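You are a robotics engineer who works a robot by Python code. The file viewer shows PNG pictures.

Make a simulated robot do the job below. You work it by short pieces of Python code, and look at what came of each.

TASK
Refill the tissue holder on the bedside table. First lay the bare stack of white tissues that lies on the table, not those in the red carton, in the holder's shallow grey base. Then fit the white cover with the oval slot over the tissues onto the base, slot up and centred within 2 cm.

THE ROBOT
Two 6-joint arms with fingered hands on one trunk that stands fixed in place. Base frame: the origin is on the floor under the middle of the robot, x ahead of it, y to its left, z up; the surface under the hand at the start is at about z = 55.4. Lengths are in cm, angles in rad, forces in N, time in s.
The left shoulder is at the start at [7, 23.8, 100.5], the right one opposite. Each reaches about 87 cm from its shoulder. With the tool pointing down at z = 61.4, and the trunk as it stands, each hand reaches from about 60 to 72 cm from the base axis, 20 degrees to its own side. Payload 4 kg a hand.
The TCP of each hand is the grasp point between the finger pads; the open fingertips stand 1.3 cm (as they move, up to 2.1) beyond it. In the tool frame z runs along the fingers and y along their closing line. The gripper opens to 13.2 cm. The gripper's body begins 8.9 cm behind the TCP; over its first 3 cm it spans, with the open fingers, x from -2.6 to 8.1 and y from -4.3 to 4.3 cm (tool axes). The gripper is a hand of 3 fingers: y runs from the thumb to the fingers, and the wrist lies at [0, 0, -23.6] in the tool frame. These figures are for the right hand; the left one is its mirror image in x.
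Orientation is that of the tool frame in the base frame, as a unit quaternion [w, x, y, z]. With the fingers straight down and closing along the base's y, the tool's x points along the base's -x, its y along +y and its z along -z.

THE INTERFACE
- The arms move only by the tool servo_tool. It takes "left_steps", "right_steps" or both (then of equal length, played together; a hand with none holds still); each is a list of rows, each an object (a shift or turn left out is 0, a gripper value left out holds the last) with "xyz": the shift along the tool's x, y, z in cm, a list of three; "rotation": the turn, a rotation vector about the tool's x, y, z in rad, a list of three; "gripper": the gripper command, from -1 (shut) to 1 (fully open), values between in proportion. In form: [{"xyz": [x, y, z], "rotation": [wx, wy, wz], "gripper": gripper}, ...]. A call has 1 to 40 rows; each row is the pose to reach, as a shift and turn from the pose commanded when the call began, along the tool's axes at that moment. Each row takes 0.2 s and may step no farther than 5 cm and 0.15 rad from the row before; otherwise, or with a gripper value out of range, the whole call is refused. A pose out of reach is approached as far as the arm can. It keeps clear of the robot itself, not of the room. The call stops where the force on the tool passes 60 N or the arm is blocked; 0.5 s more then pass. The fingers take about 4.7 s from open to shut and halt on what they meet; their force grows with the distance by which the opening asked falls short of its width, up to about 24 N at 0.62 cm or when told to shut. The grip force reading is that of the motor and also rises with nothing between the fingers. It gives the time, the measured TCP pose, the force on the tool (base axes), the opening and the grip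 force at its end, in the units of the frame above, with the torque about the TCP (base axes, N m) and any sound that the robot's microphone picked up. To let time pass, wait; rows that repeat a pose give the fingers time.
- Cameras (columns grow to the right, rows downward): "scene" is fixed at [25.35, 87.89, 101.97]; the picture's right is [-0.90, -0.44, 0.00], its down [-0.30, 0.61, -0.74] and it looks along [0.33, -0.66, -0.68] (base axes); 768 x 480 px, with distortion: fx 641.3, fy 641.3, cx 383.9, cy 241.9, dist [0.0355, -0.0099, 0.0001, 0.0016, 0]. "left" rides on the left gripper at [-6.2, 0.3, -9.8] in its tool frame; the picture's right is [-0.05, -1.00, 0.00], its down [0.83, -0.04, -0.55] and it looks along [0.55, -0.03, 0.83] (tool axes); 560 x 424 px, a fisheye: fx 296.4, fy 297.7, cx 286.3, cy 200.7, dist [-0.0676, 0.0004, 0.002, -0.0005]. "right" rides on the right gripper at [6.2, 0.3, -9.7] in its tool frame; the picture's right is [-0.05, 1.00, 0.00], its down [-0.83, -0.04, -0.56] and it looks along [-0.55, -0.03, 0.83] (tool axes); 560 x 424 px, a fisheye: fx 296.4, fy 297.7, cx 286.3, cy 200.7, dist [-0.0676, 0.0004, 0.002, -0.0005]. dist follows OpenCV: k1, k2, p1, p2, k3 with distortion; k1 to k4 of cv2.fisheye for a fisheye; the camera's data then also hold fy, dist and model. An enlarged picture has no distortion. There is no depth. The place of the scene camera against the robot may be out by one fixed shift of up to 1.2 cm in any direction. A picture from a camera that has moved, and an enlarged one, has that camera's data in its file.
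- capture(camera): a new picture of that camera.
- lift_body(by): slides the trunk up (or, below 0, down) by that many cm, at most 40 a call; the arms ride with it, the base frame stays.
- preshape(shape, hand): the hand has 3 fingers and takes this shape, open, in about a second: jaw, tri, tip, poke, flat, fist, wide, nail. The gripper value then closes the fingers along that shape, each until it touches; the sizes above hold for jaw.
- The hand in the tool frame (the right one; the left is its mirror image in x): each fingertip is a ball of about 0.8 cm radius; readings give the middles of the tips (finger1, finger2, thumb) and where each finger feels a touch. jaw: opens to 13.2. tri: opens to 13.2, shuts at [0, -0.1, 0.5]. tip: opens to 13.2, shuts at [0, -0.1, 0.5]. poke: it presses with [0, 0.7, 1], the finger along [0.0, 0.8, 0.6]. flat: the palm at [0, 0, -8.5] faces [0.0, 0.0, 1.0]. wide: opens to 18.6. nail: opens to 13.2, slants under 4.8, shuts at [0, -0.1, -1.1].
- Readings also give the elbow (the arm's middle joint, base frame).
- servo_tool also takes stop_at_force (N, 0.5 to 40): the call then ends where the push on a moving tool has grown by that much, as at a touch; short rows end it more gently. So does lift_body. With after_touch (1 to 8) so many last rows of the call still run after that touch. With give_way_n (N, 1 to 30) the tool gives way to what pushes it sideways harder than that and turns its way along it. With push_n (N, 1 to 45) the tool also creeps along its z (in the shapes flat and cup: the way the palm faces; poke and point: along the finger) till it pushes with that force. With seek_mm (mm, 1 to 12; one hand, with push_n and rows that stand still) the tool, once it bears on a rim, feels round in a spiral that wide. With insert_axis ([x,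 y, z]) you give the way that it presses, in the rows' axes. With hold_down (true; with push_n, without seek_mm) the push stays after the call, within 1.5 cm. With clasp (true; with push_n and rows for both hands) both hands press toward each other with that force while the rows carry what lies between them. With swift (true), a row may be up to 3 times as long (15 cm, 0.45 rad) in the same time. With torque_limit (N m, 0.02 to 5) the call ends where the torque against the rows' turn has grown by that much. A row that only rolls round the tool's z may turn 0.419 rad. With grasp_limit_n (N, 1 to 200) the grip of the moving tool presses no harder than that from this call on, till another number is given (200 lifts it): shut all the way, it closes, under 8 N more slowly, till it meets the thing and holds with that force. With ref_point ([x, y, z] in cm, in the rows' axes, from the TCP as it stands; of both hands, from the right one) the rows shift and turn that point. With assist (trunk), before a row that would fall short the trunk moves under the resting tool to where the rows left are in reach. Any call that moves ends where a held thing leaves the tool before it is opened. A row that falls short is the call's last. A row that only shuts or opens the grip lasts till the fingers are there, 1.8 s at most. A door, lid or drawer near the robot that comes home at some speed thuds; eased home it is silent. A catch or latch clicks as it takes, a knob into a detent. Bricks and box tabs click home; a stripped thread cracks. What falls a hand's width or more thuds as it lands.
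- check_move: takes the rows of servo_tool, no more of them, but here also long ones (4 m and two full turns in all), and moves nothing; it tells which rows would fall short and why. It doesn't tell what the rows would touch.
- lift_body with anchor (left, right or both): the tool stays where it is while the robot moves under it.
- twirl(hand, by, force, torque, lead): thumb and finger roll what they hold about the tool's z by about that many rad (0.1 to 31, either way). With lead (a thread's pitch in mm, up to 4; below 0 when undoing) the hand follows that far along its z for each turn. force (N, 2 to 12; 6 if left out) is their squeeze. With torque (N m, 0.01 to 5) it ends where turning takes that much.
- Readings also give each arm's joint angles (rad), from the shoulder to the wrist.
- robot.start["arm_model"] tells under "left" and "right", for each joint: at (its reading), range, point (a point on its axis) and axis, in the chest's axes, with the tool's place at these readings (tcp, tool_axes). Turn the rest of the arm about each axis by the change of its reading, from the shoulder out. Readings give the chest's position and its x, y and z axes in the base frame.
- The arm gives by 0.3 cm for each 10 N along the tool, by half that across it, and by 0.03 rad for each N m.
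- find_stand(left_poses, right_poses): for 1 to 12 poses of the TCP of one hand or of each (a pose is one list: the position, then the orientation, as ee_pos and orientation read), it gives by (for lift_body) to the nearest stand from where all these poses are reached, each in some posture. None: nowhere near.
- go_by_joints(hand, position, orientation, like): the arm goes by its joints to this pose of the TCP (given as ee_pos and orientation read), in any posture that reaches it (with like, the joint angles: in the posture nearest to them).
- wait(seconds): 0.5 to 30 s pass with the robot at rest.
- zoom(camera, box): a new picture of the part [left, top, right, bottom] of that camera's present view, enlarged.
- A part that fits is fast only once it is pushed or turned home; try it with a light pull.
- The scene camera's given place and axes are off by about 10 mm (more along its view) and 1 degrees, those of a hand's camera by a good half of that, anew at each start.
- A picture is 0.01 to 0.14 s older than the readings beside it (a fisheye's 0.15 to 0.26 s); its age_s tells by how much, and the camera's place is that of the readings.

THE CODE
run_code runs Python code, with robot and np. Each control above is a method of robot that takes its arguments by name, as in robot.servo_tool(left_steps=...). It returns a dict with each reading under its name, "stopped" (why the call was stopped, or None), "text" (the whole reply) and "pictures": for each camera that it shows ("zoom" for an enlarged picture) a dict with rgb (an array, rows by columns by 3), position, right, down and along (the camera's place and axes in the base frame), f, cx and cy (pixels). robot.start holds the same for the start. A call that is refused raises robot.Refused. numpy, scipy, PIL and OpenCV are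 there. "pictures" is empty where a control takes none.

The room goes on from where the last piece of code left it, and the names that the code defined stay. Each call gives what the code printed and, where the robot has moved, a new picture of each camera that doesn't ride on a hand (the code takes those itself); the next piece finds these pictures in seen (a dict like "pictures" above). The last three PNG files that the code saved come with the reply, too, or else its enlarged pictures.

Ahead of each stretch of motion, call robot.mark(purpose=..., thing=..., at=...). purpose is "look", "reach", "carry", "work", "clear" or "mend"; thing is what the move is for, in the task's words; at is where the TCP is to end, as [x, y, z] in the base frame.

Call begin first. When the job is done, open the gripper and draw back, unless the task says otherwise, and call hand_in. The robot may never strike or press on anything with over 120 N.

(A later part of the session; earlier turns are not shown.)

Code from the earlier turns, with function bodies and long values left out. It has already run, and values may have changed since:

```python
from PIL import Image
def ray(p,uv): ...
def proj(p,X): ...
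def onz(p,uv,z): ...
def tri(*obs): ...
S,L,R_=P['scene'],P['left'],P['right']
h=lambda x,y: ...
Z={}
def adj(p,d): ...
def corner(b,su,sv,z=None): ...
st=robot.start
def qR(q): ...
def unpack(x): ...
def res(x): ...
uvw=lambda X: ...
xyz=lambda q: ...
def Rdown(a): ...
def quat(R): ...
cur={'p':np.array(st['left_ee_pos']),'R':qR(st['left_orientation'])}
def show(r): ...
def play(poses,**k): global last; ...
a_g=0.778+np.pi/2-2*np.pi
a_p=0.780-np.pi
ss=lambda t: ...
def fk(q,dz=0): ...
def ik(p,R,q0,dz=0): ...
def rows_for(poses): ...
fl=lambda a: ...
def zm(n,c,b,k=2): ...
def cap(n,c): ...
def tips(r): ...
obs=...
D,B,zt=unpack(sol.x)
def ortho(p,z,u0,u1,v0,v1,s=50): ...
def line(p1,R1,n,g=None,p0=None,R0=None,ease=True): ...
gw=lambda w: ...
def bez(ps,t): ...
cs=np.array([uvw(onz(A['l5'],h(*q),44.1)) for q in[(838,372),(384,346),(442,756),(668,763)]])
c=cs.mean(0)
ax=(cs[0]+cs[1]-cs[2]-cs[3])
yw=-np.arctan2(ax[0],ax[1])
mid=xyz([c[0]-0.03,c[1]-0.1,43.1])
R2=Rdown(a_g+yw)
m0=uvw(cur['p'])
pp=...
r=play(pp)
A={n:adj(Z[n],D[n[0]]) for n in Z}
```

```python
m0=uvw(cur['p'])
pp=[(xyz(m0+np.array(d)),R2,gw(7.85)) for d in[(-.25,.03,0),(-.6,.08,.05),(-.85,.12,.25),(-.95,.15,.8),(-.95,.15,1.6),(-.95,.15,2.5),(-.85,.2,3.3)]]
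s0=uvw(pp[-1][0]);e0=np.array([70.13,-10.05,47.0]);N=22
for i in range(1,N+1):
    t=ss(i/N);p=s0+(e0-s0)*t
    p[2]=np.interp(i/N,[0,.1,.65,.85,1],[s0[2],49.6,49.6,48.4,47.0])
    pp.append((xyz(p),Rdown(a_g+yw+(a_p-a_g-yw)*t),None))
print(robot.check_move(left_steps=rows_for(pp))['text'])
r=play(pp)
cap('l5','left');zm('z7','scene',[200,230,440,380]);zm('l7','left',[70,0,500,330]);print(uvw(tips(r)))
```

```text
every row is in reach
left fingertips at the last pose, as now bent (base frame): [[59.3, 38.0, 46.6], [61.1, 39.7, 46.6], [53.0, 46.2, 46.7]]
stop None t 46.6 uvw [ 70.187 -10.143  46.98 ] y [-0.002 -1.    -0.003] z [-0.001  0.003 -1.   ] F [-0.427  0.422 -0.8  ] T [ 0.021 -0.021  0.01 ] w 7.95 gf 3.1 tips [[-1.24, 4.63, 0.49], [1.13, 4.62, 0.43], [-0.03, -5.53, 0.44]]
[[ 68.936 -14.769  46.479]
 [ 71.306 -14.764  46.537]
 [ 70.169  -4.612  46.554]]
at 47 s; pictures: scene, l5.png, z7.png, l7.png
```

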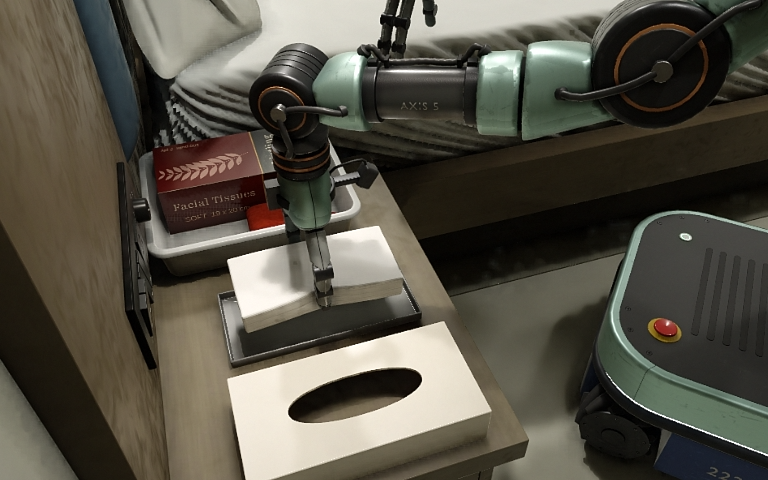

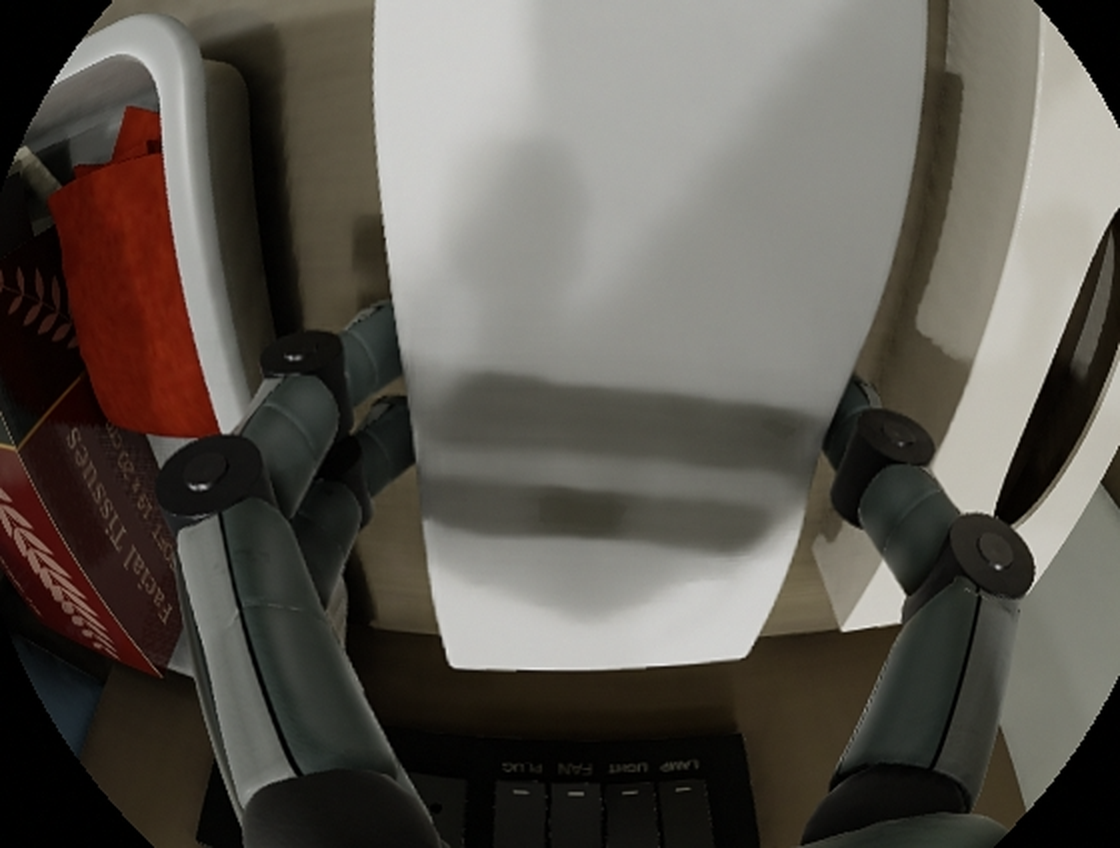

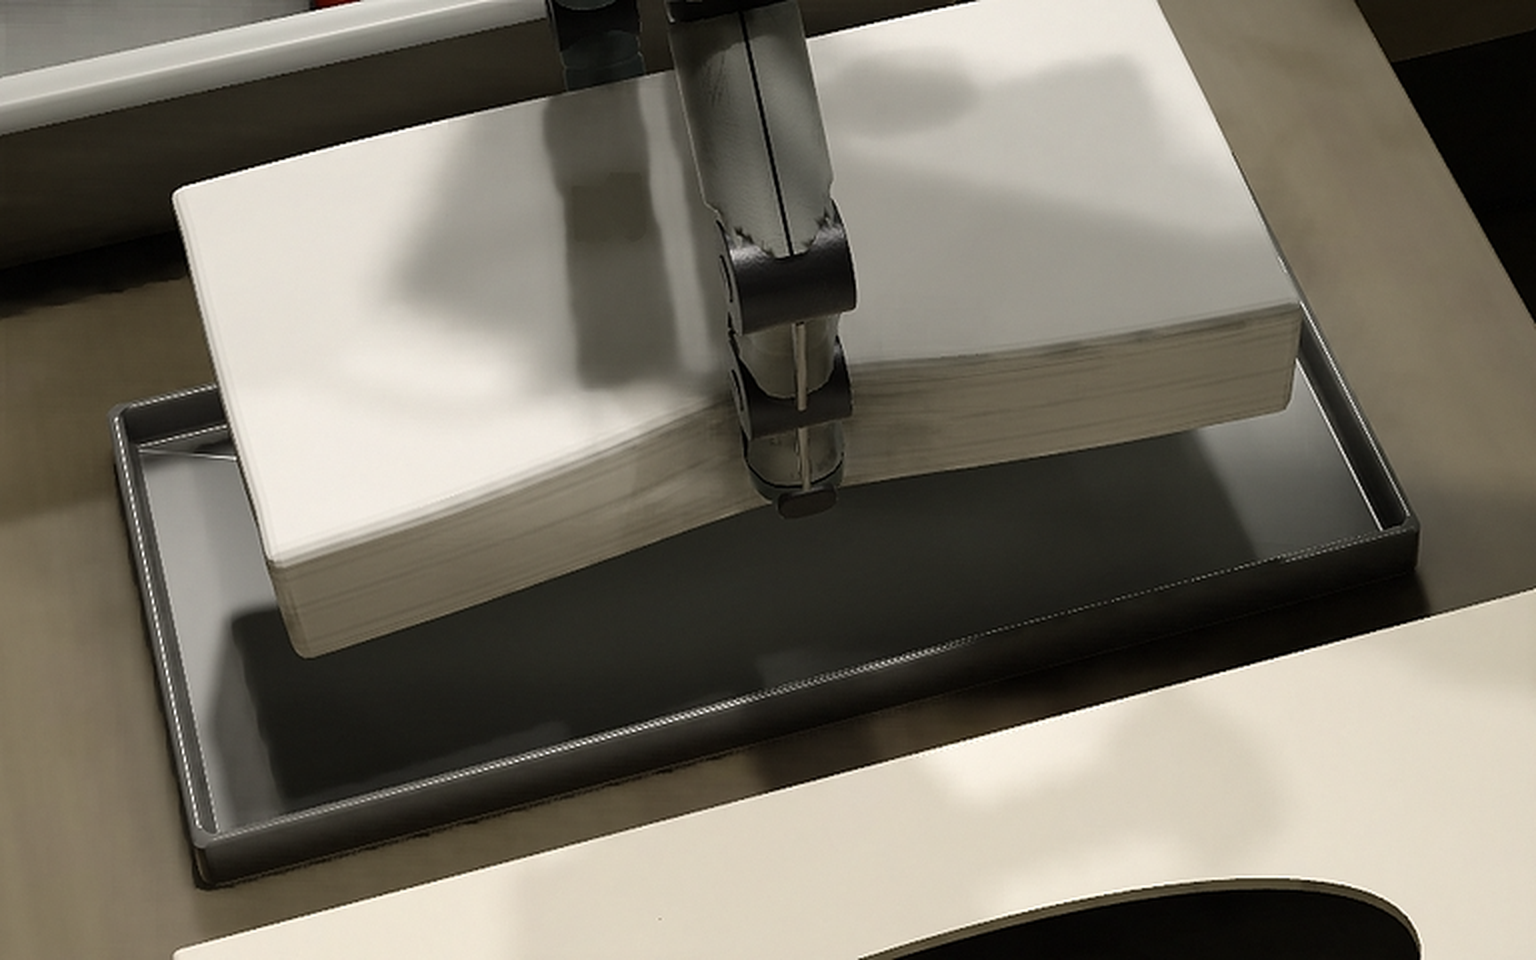

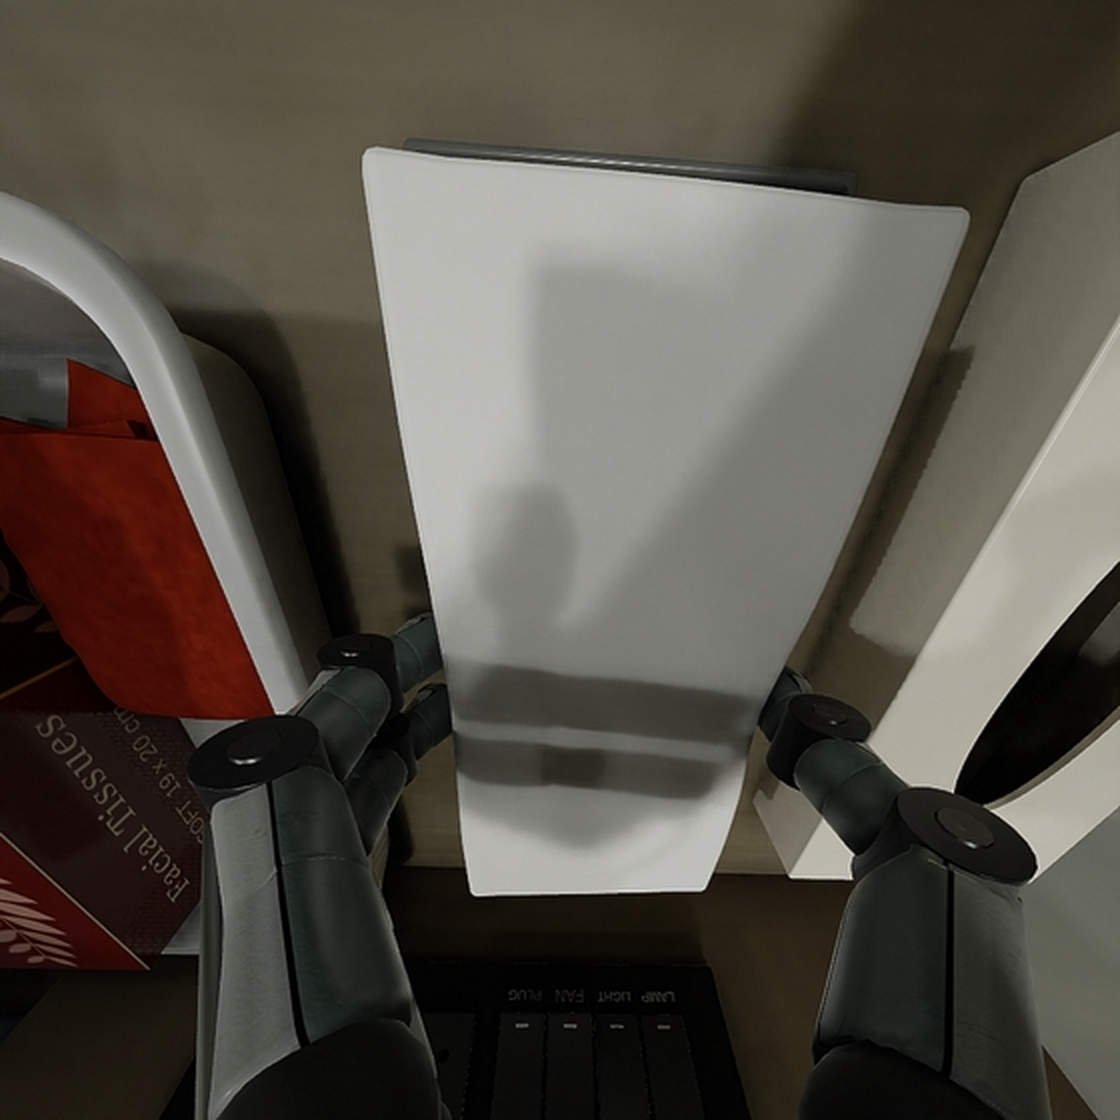

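```python
Z['l8']=Z['l7'];A={n:adj(Z[n],D[n[0]]) for n in Z};Sc=adj(seen['scene'],D['z'])
for a,b in[((471,896),(172,191)),((706,891),(270,565)),((971,209),(1301,303))]:
    X,e=tri((A['l7'],h(*a)),(A['z7'],h(*b)));print(uvw(X),e)
X,e=tri((A['l7'],h(362,147)),(Sc,(379,225.5)));print(uvw(X),e)
print('base',[uvw(onz(A['l7'],h(*q),41.2)) for q in[(404,137),(859,173)]],'cover',uvw(onz(A['l7'],h(1023,180),40)),uvw(onz(A['l7'],h(788,878),45)))
```

```text
[ 79.827 -14.043  47.779] [0.03, 0.03]
[79.627 -4.528 47.474] [0.04, 0.04]
[60.608 -4.759 47.485] [0.02, 0.02]
[ 60.551 -13.986  47.92 ] [0.0, 0.0]
base [array([ 58.186, -15.136,  41.2  ]), array([58.219, -3.843, 41.2  ])] cover [57.728  1.213 40.   ] [82.408  0.98  45.   ]
at 47 s; pictures: none, as the robot has not moved
```

```python
Rp=Rdown(a_p)
r=play(line(xyz([70.13,-10.25,42.68]),Rp,10,ease=False),stop_at_force=3)
zm('z8','scene',[200,230,440,380])
robot.mark(purpose='clear',thing='stack of white tissues',at=fl(xyz([70.13,-10.2,48.5])))
r=play([(cur['p'],Rp,gw(10.9))])
zm('z7','scene',[200,230,440,380]);zm('l7','left',[70,0,500,330]);print(uvw(tips(r)))
```

```text
stop None t 49.9 uvw [ 70.18  -10.277  42.78 ] y [-0.002 -1.    -0.003] z [-0.001  0.003 -1.   ] F [ 0.141  0.142 -1.4  ] T [ 0.    0.   -0.01] w 7.93 gf 2.9 tips [[-1.24, 4.63, 0.49], [1.13, 4.62, 0.43], [-0.03, -5.53, 0.44]]
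stop None t 51.0 uvw [ 70.194 -10.277  42.81 ] y [-0.002 -1.    -0.003] z [-0.001  0.003 -1.   ] F [-0.138 -0.708  0.3  ] T [-0.021 -0.007  0.   ] w 10.86 gf 0.0 tips [[-1.26, 6.32, 0.56], [1.27, 6.23, 0.46], [0.02, -6.27, 0.41]]
[[ 68.919 -16.593  42.235]
 [ 71.45  -16.509  42.332]
 [ 70.228  -4.006  42.416]]
at 51 s; pictures: scene, z8.png, z7.png, l7.png
```

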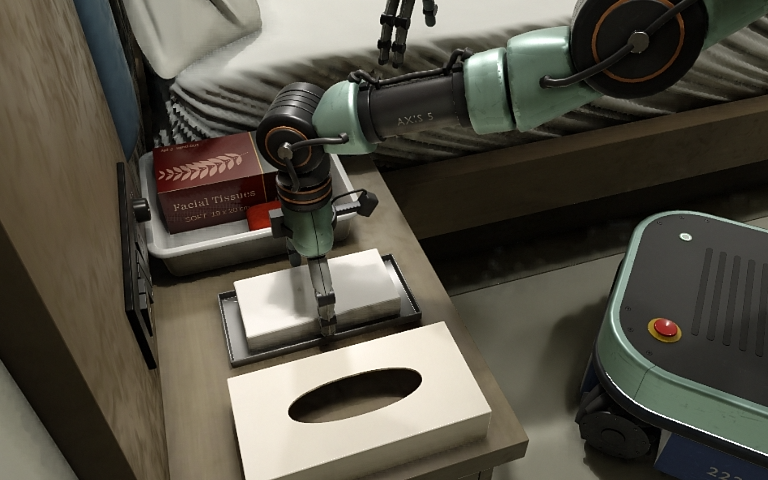

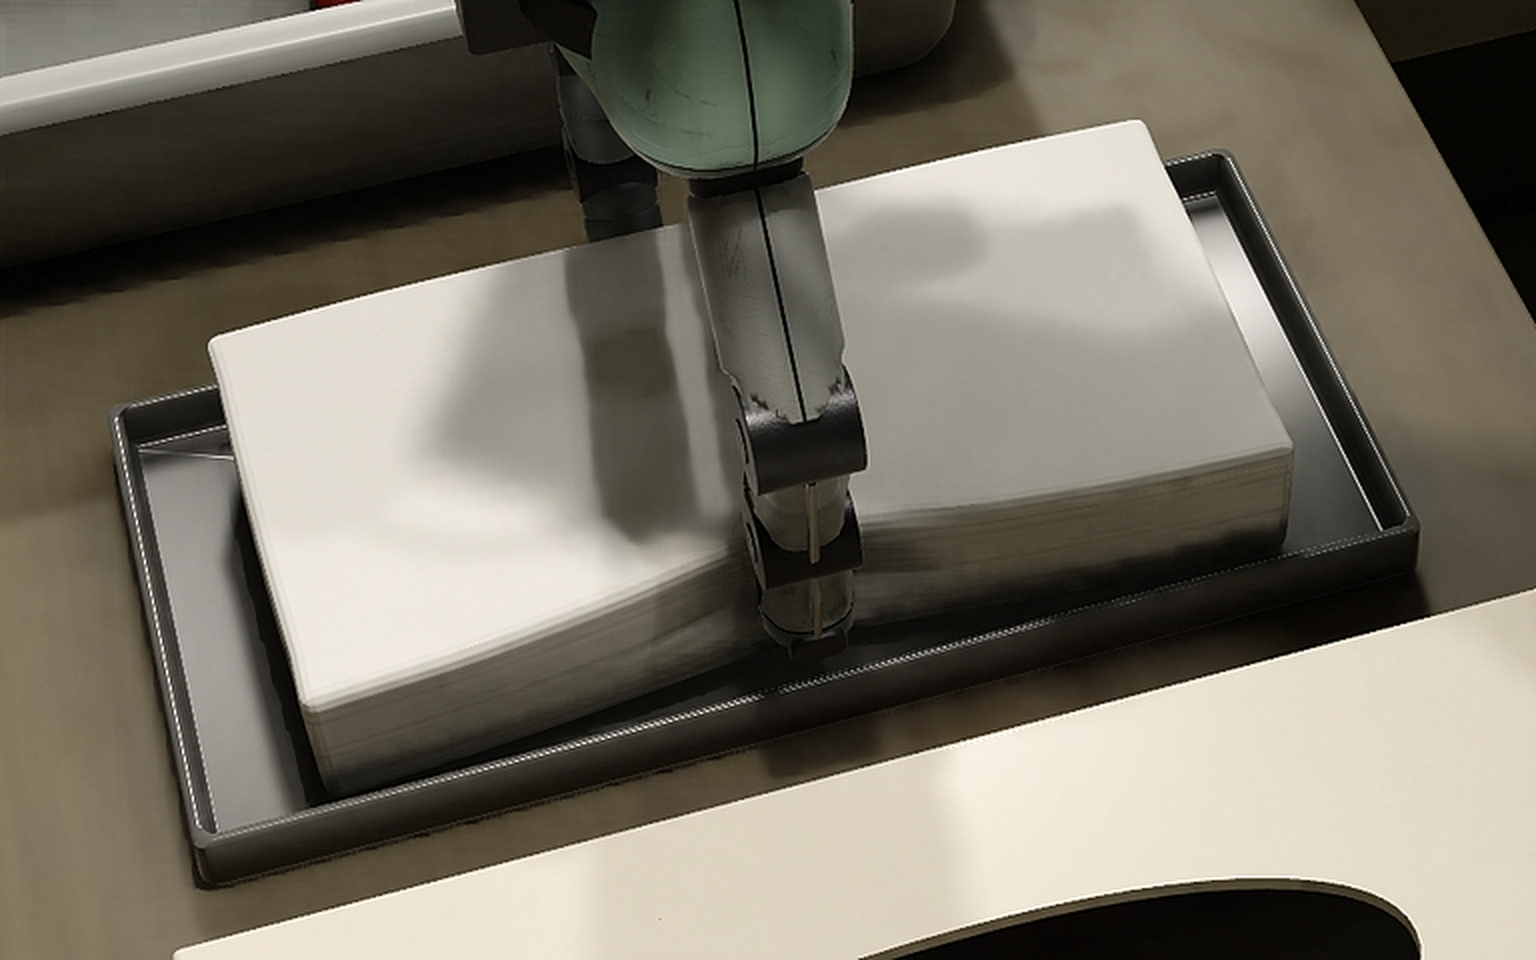

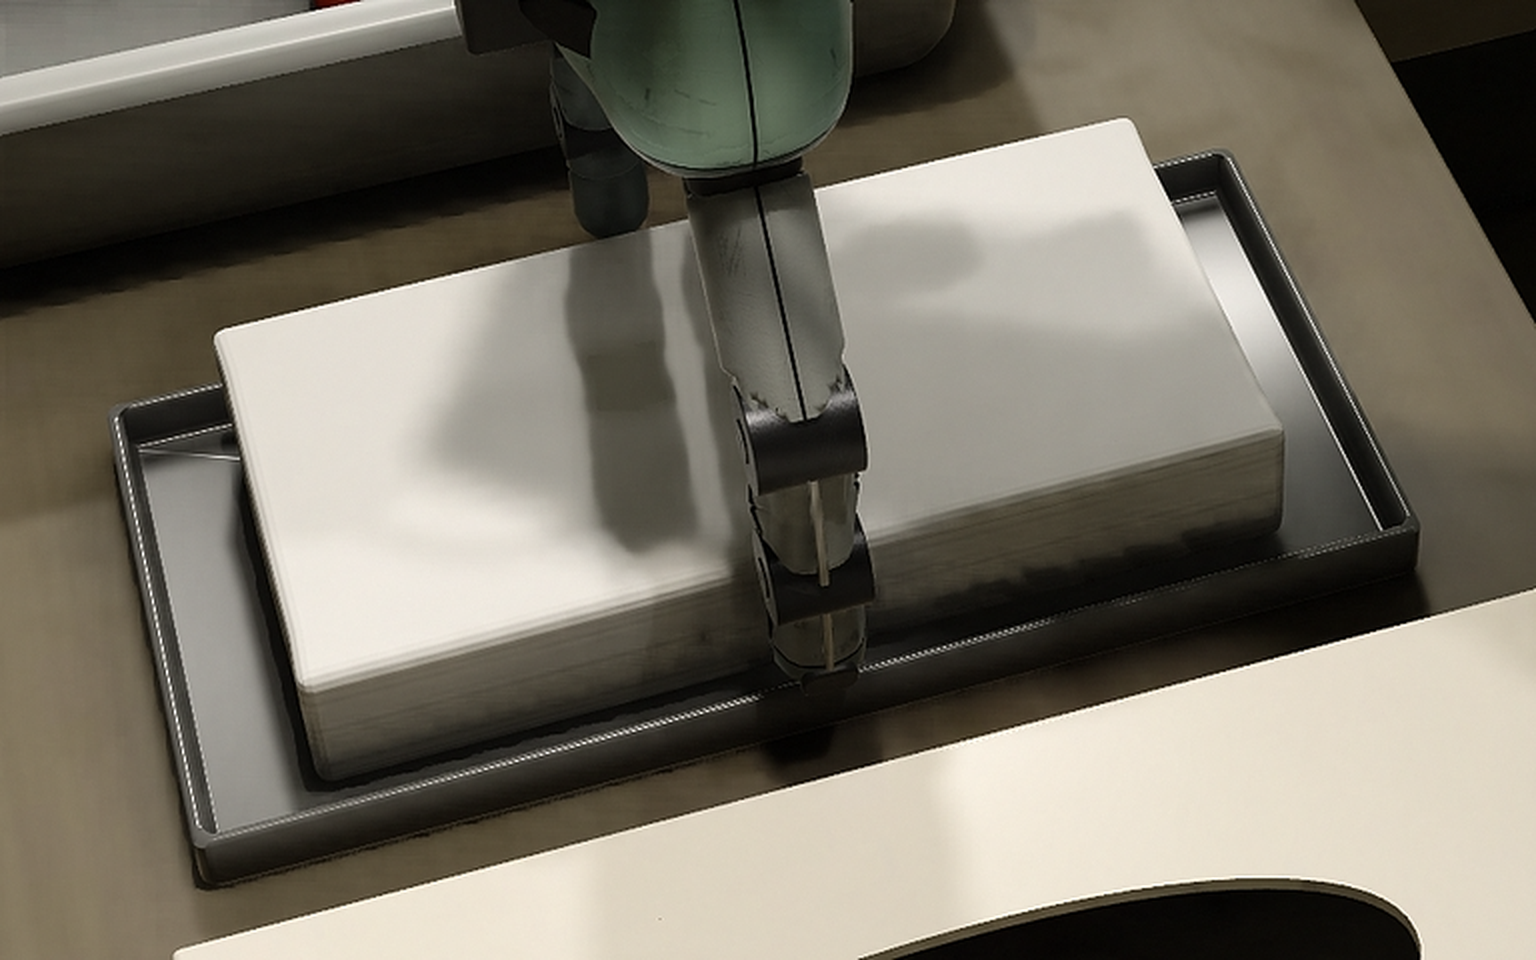

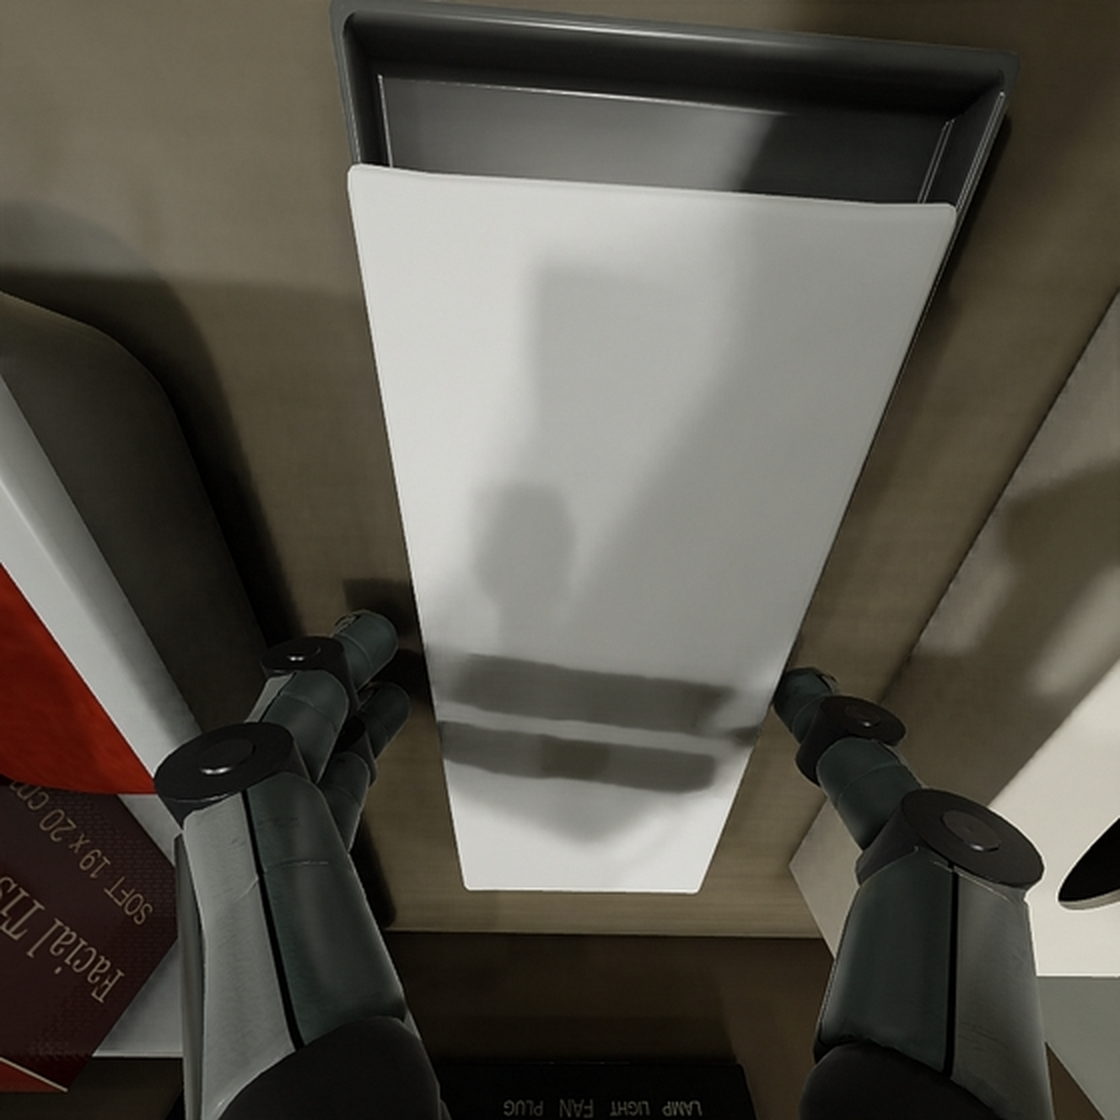

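```python
Z['l9']=Z['l7']
obs+=[('l9','b',-1,1,1,h(1021,55)),('l8','b',-1,-1,1,h(404,137)),('l8','b',-1,1,1,h(859,173)),('l8','c',-1,-1,0,h(1023,180)),('l8','c',1,-1,1,h(788,878))]
# finger shape when open, from the first picture
pL=adj(L,D['l']);R0=qR(st['left_orientation'])
for nm,uv,x in[('thumb knuckle',(945,435),-1.05),('thumb mid',(970,545),-1.2),('f knuckle',(232,358),-2.15),('f mid',(200,473),-2.25)]:
    o,d=ray(pL,h(*uv));o=R0.inv().apply(o-st['left_ee_pos']);d=R0.inv().apply(d);print(nm,o+d*(x-o[0])/d[0])
robot.mark(purpose='reach',thing='white cover',at=fl(xyz([70.15,7.3,44.0])))
s0=uvw(cur['p']);N=18;pp=[]
for i in range(1,N+1):
    t=ss(i/N);p=bez([s0,[70.13,-10.25,49.5],[70.13,-10.25,51],[70.15,2,50.5],[70.15,7.3,50.5],[70.15,7.3,48.3]],t)
    pp.append((xyz(p),Rp,None if i<7 else gw(min(13.2,10.9+0.45*(i-6)))))
print(np.array([uvw(p[0]) for p in pp])[:,1:].round(1).tolist())
print(robot.check_move(left_steps=rows_for(pp))['text'])
r=play(pp);r_c=r
cap('l10','left');zm('l11','left',[30,0,540,330]);zm('z7','scene',[210,300,540,480]);print(uvw(tips(r)))
```

```text
thumb knuckle [-1.05  -6.595 -2.236]
thumb mid [-1.2   -5.291 -5.297]
f knuckle [-2.15   6.735 -2.215]
f mid [-2.25   5.614 -5.265]
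[[-10.2, 43.0], [-10.2, 43.8], [-10.2, 44.9], [-10.0, 46.2], [-9.6, 47.4], [-8.8, 48.5], [-7.4, 49.3], [-5.5, 49.9], [-3.1, 50.2], [-0.6, 50.3], [1.8, 50.2], [3.9, 50.0], [5.4, 49.7], [6.4, 49.4], [7.0, 49.0], [7.2, 48.7], [7.3, 48.4], [7.3, 48.3]]
every row is in reach
left fingertips at the last pose, as now bent (base frame): [[48.3, 49.2, 47.9], [50.0, 50.9, 47.9], [40.3, 59.1, 48.0]]
stop None t 55.2 uvw [70.113  7.428 48.42 ] y [-0.002 -1.    -0.003] z [-0.001  0.003 -1.   ] F [-0.073  0.353 -0.6  ] T [-0.014 -0.    -0.01 ] w 13.11 gf 0.1 tips [[-1.23, 7.45, 0.56], [1.17, 7.4, 0.54], [-0.05, -7.52, 0.42]]
[[68.865 -0.017 47.842]
 [71.266  0.027 47.859]
 [70.08  14.95  48.02 ]]
at 55 s; pictures: scene, l10.png, l11.png, z7.png
```

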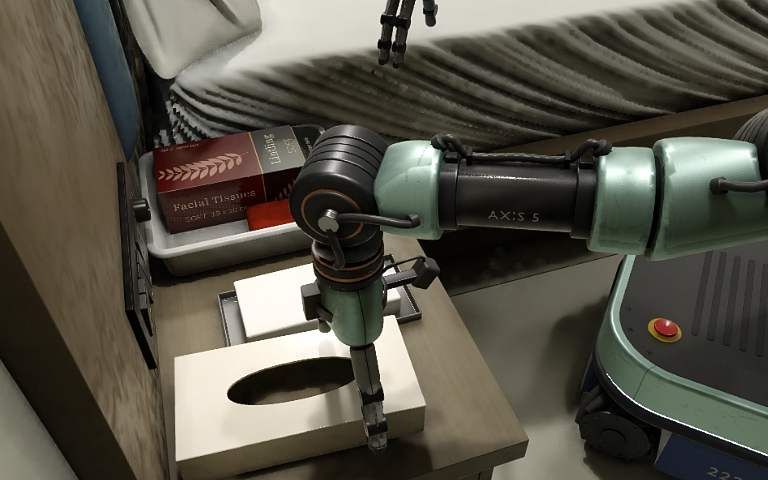

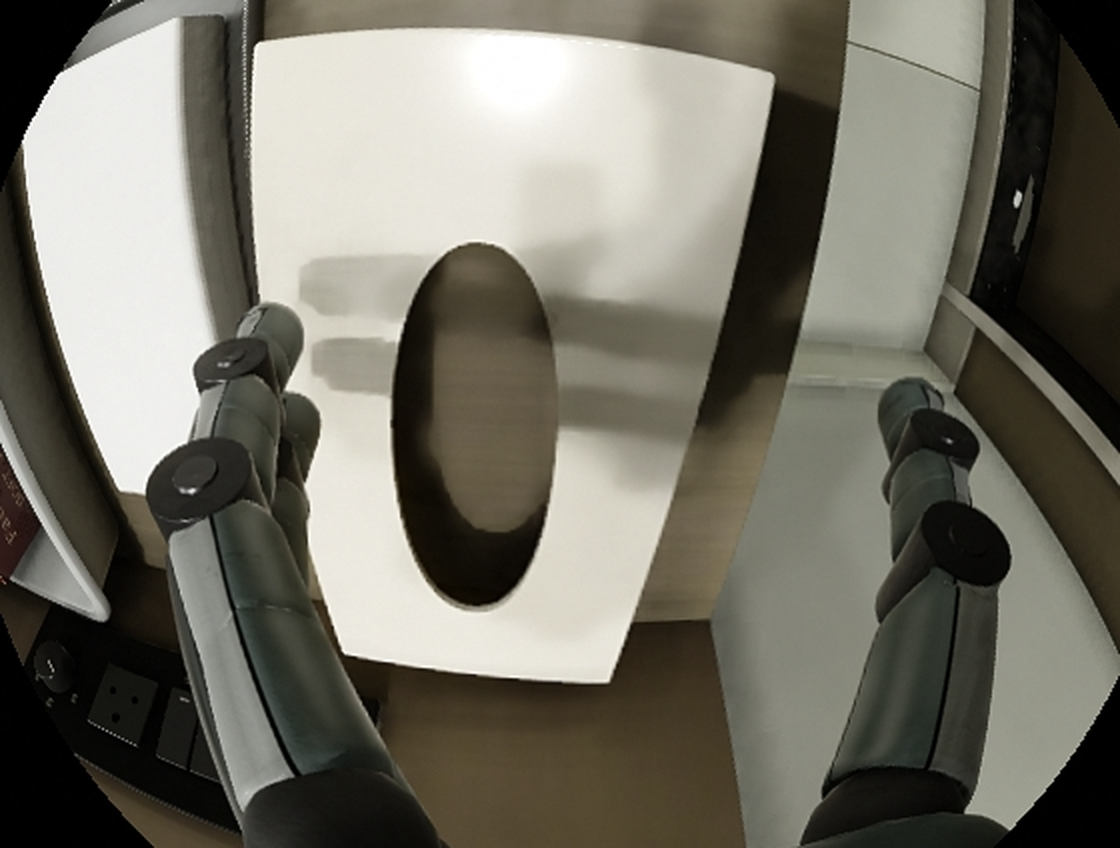

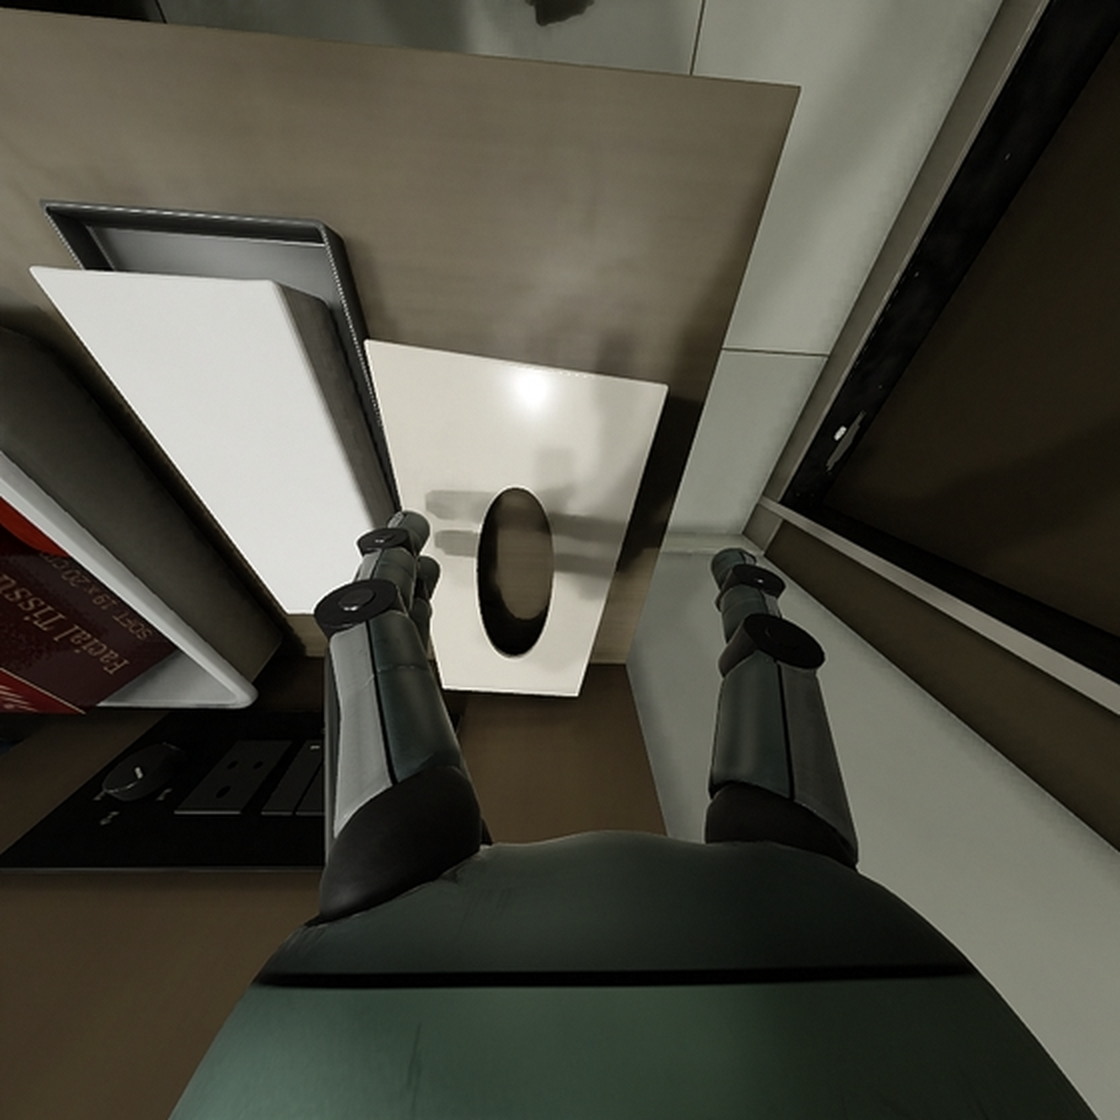

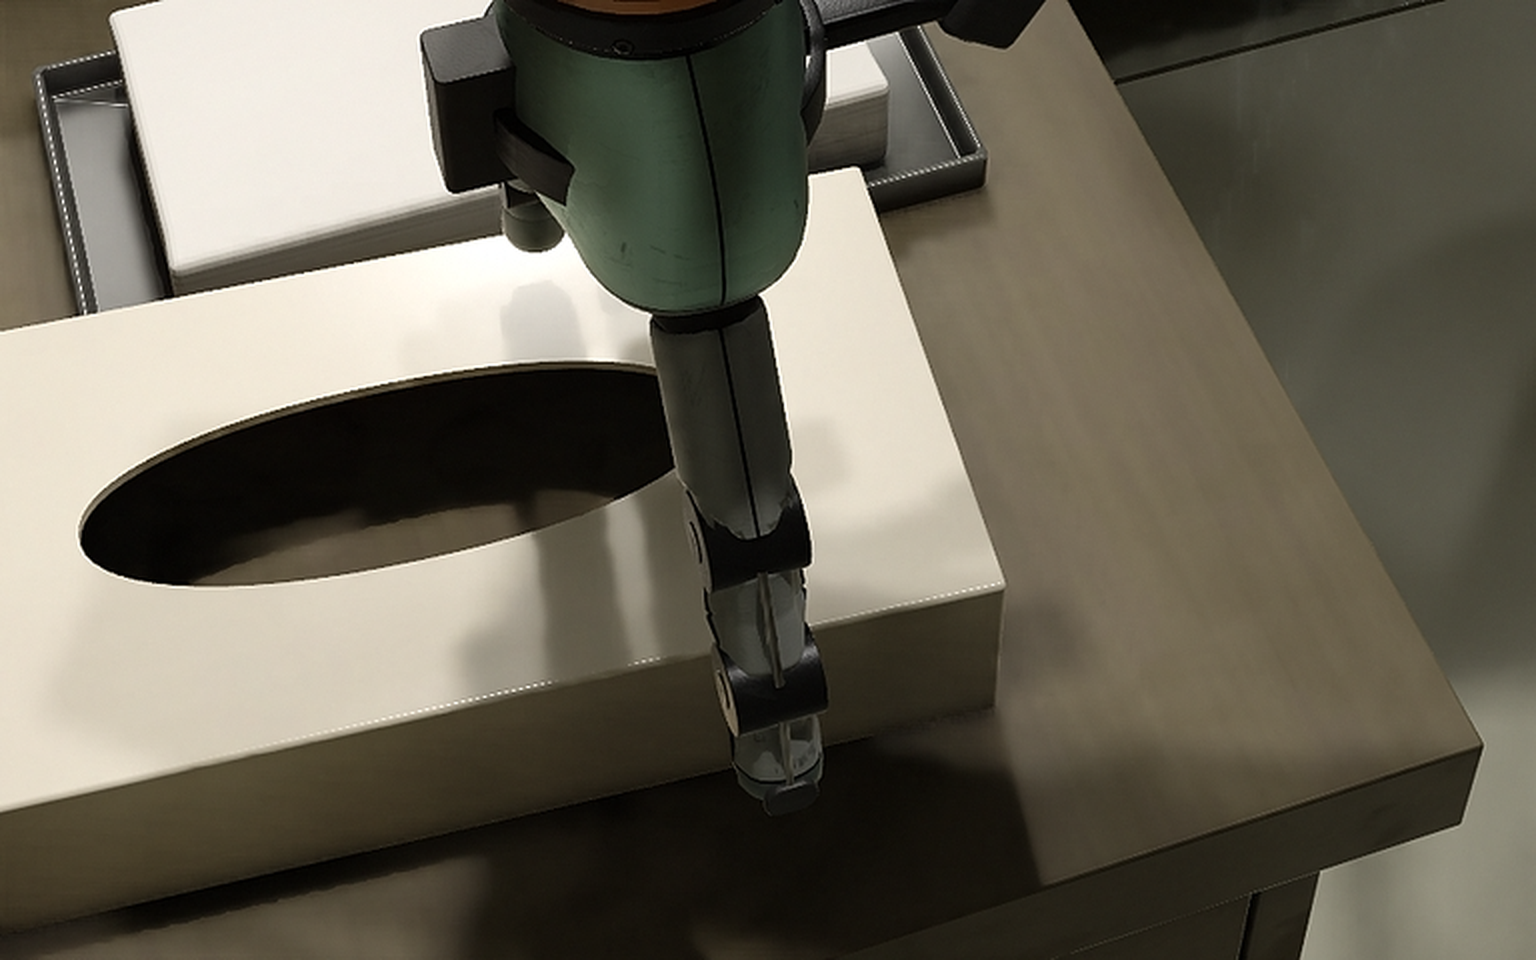

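```python
print(r_c['text'])
zm('z9','scene',[160,290,464,480]);zm('l12','left',[100,0,420,360]);
s1=robot.capture(camera='scene')['pictures']['scene']
Image.fromarray(((s1['rgb'].astype(int)+S['rgb'])//2).astype(np.uint8)).resize((1536,960)).save('blend.png')
```

```text
time_s: 55.2
left_ee_pos: [44.62, 54.59, 48.42]
left_orientation: [-0.001, 0.925, 0.379, -0.001]
left_wrist_force: [-0.3, 0.2, -0.6]
left_ft_torque: [-0.01, -0.01, -0.01]
left_width: 13.11
left_gripper_force: 0.1
left_shape: jaw
left_fingertips: [[-1.23, 7.45, 0.56], [1.17, 7.4, 0.54], [-0.05, -7.52, 0.42]]
left_joint angles: [0.197, 0.721, 0.0, 1.19, 0.705, -1.477, -1.044]
left_elbow: [14.58, 44.77, 77.69]
right_ee_pos: [62.69, 1.66, 58.06]
right_orientation: [-0.002, 0.0, 1.0, -0.001]
right_wrist_force: [-0.5, -0.3, 0.3]
right_ft_torque: [0.0, 0.01, 0.0]
right_width: 13.19
right_gripper_force: 0.1
right_shape: jaw
right_fingertips: [[1.14, 7.4, 0.52], [-1.14, 7.43, 0.54], [0.01, -7.49, 0.45]]
right_joint angles: [1.189, -0.408, 0.0, 0.108, -0.154, -1.328, -1.152]
right_elbow: [35.68, -11.27, 92.43]
left joints allow a turn about the tool's z of: [1.92, -4.014]
trunk travel left (down, up): [-45.1, 48.9]
chest position: [0.4, 0.22, 100.35]
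chest axes: [[1.0, 0.0, -0.0029], [0.0, 1.0, -0.0017], [0.0029, 0.0017, 1.0]]
at 55 s; pictures: z9.png, l12.png, blend.png
```

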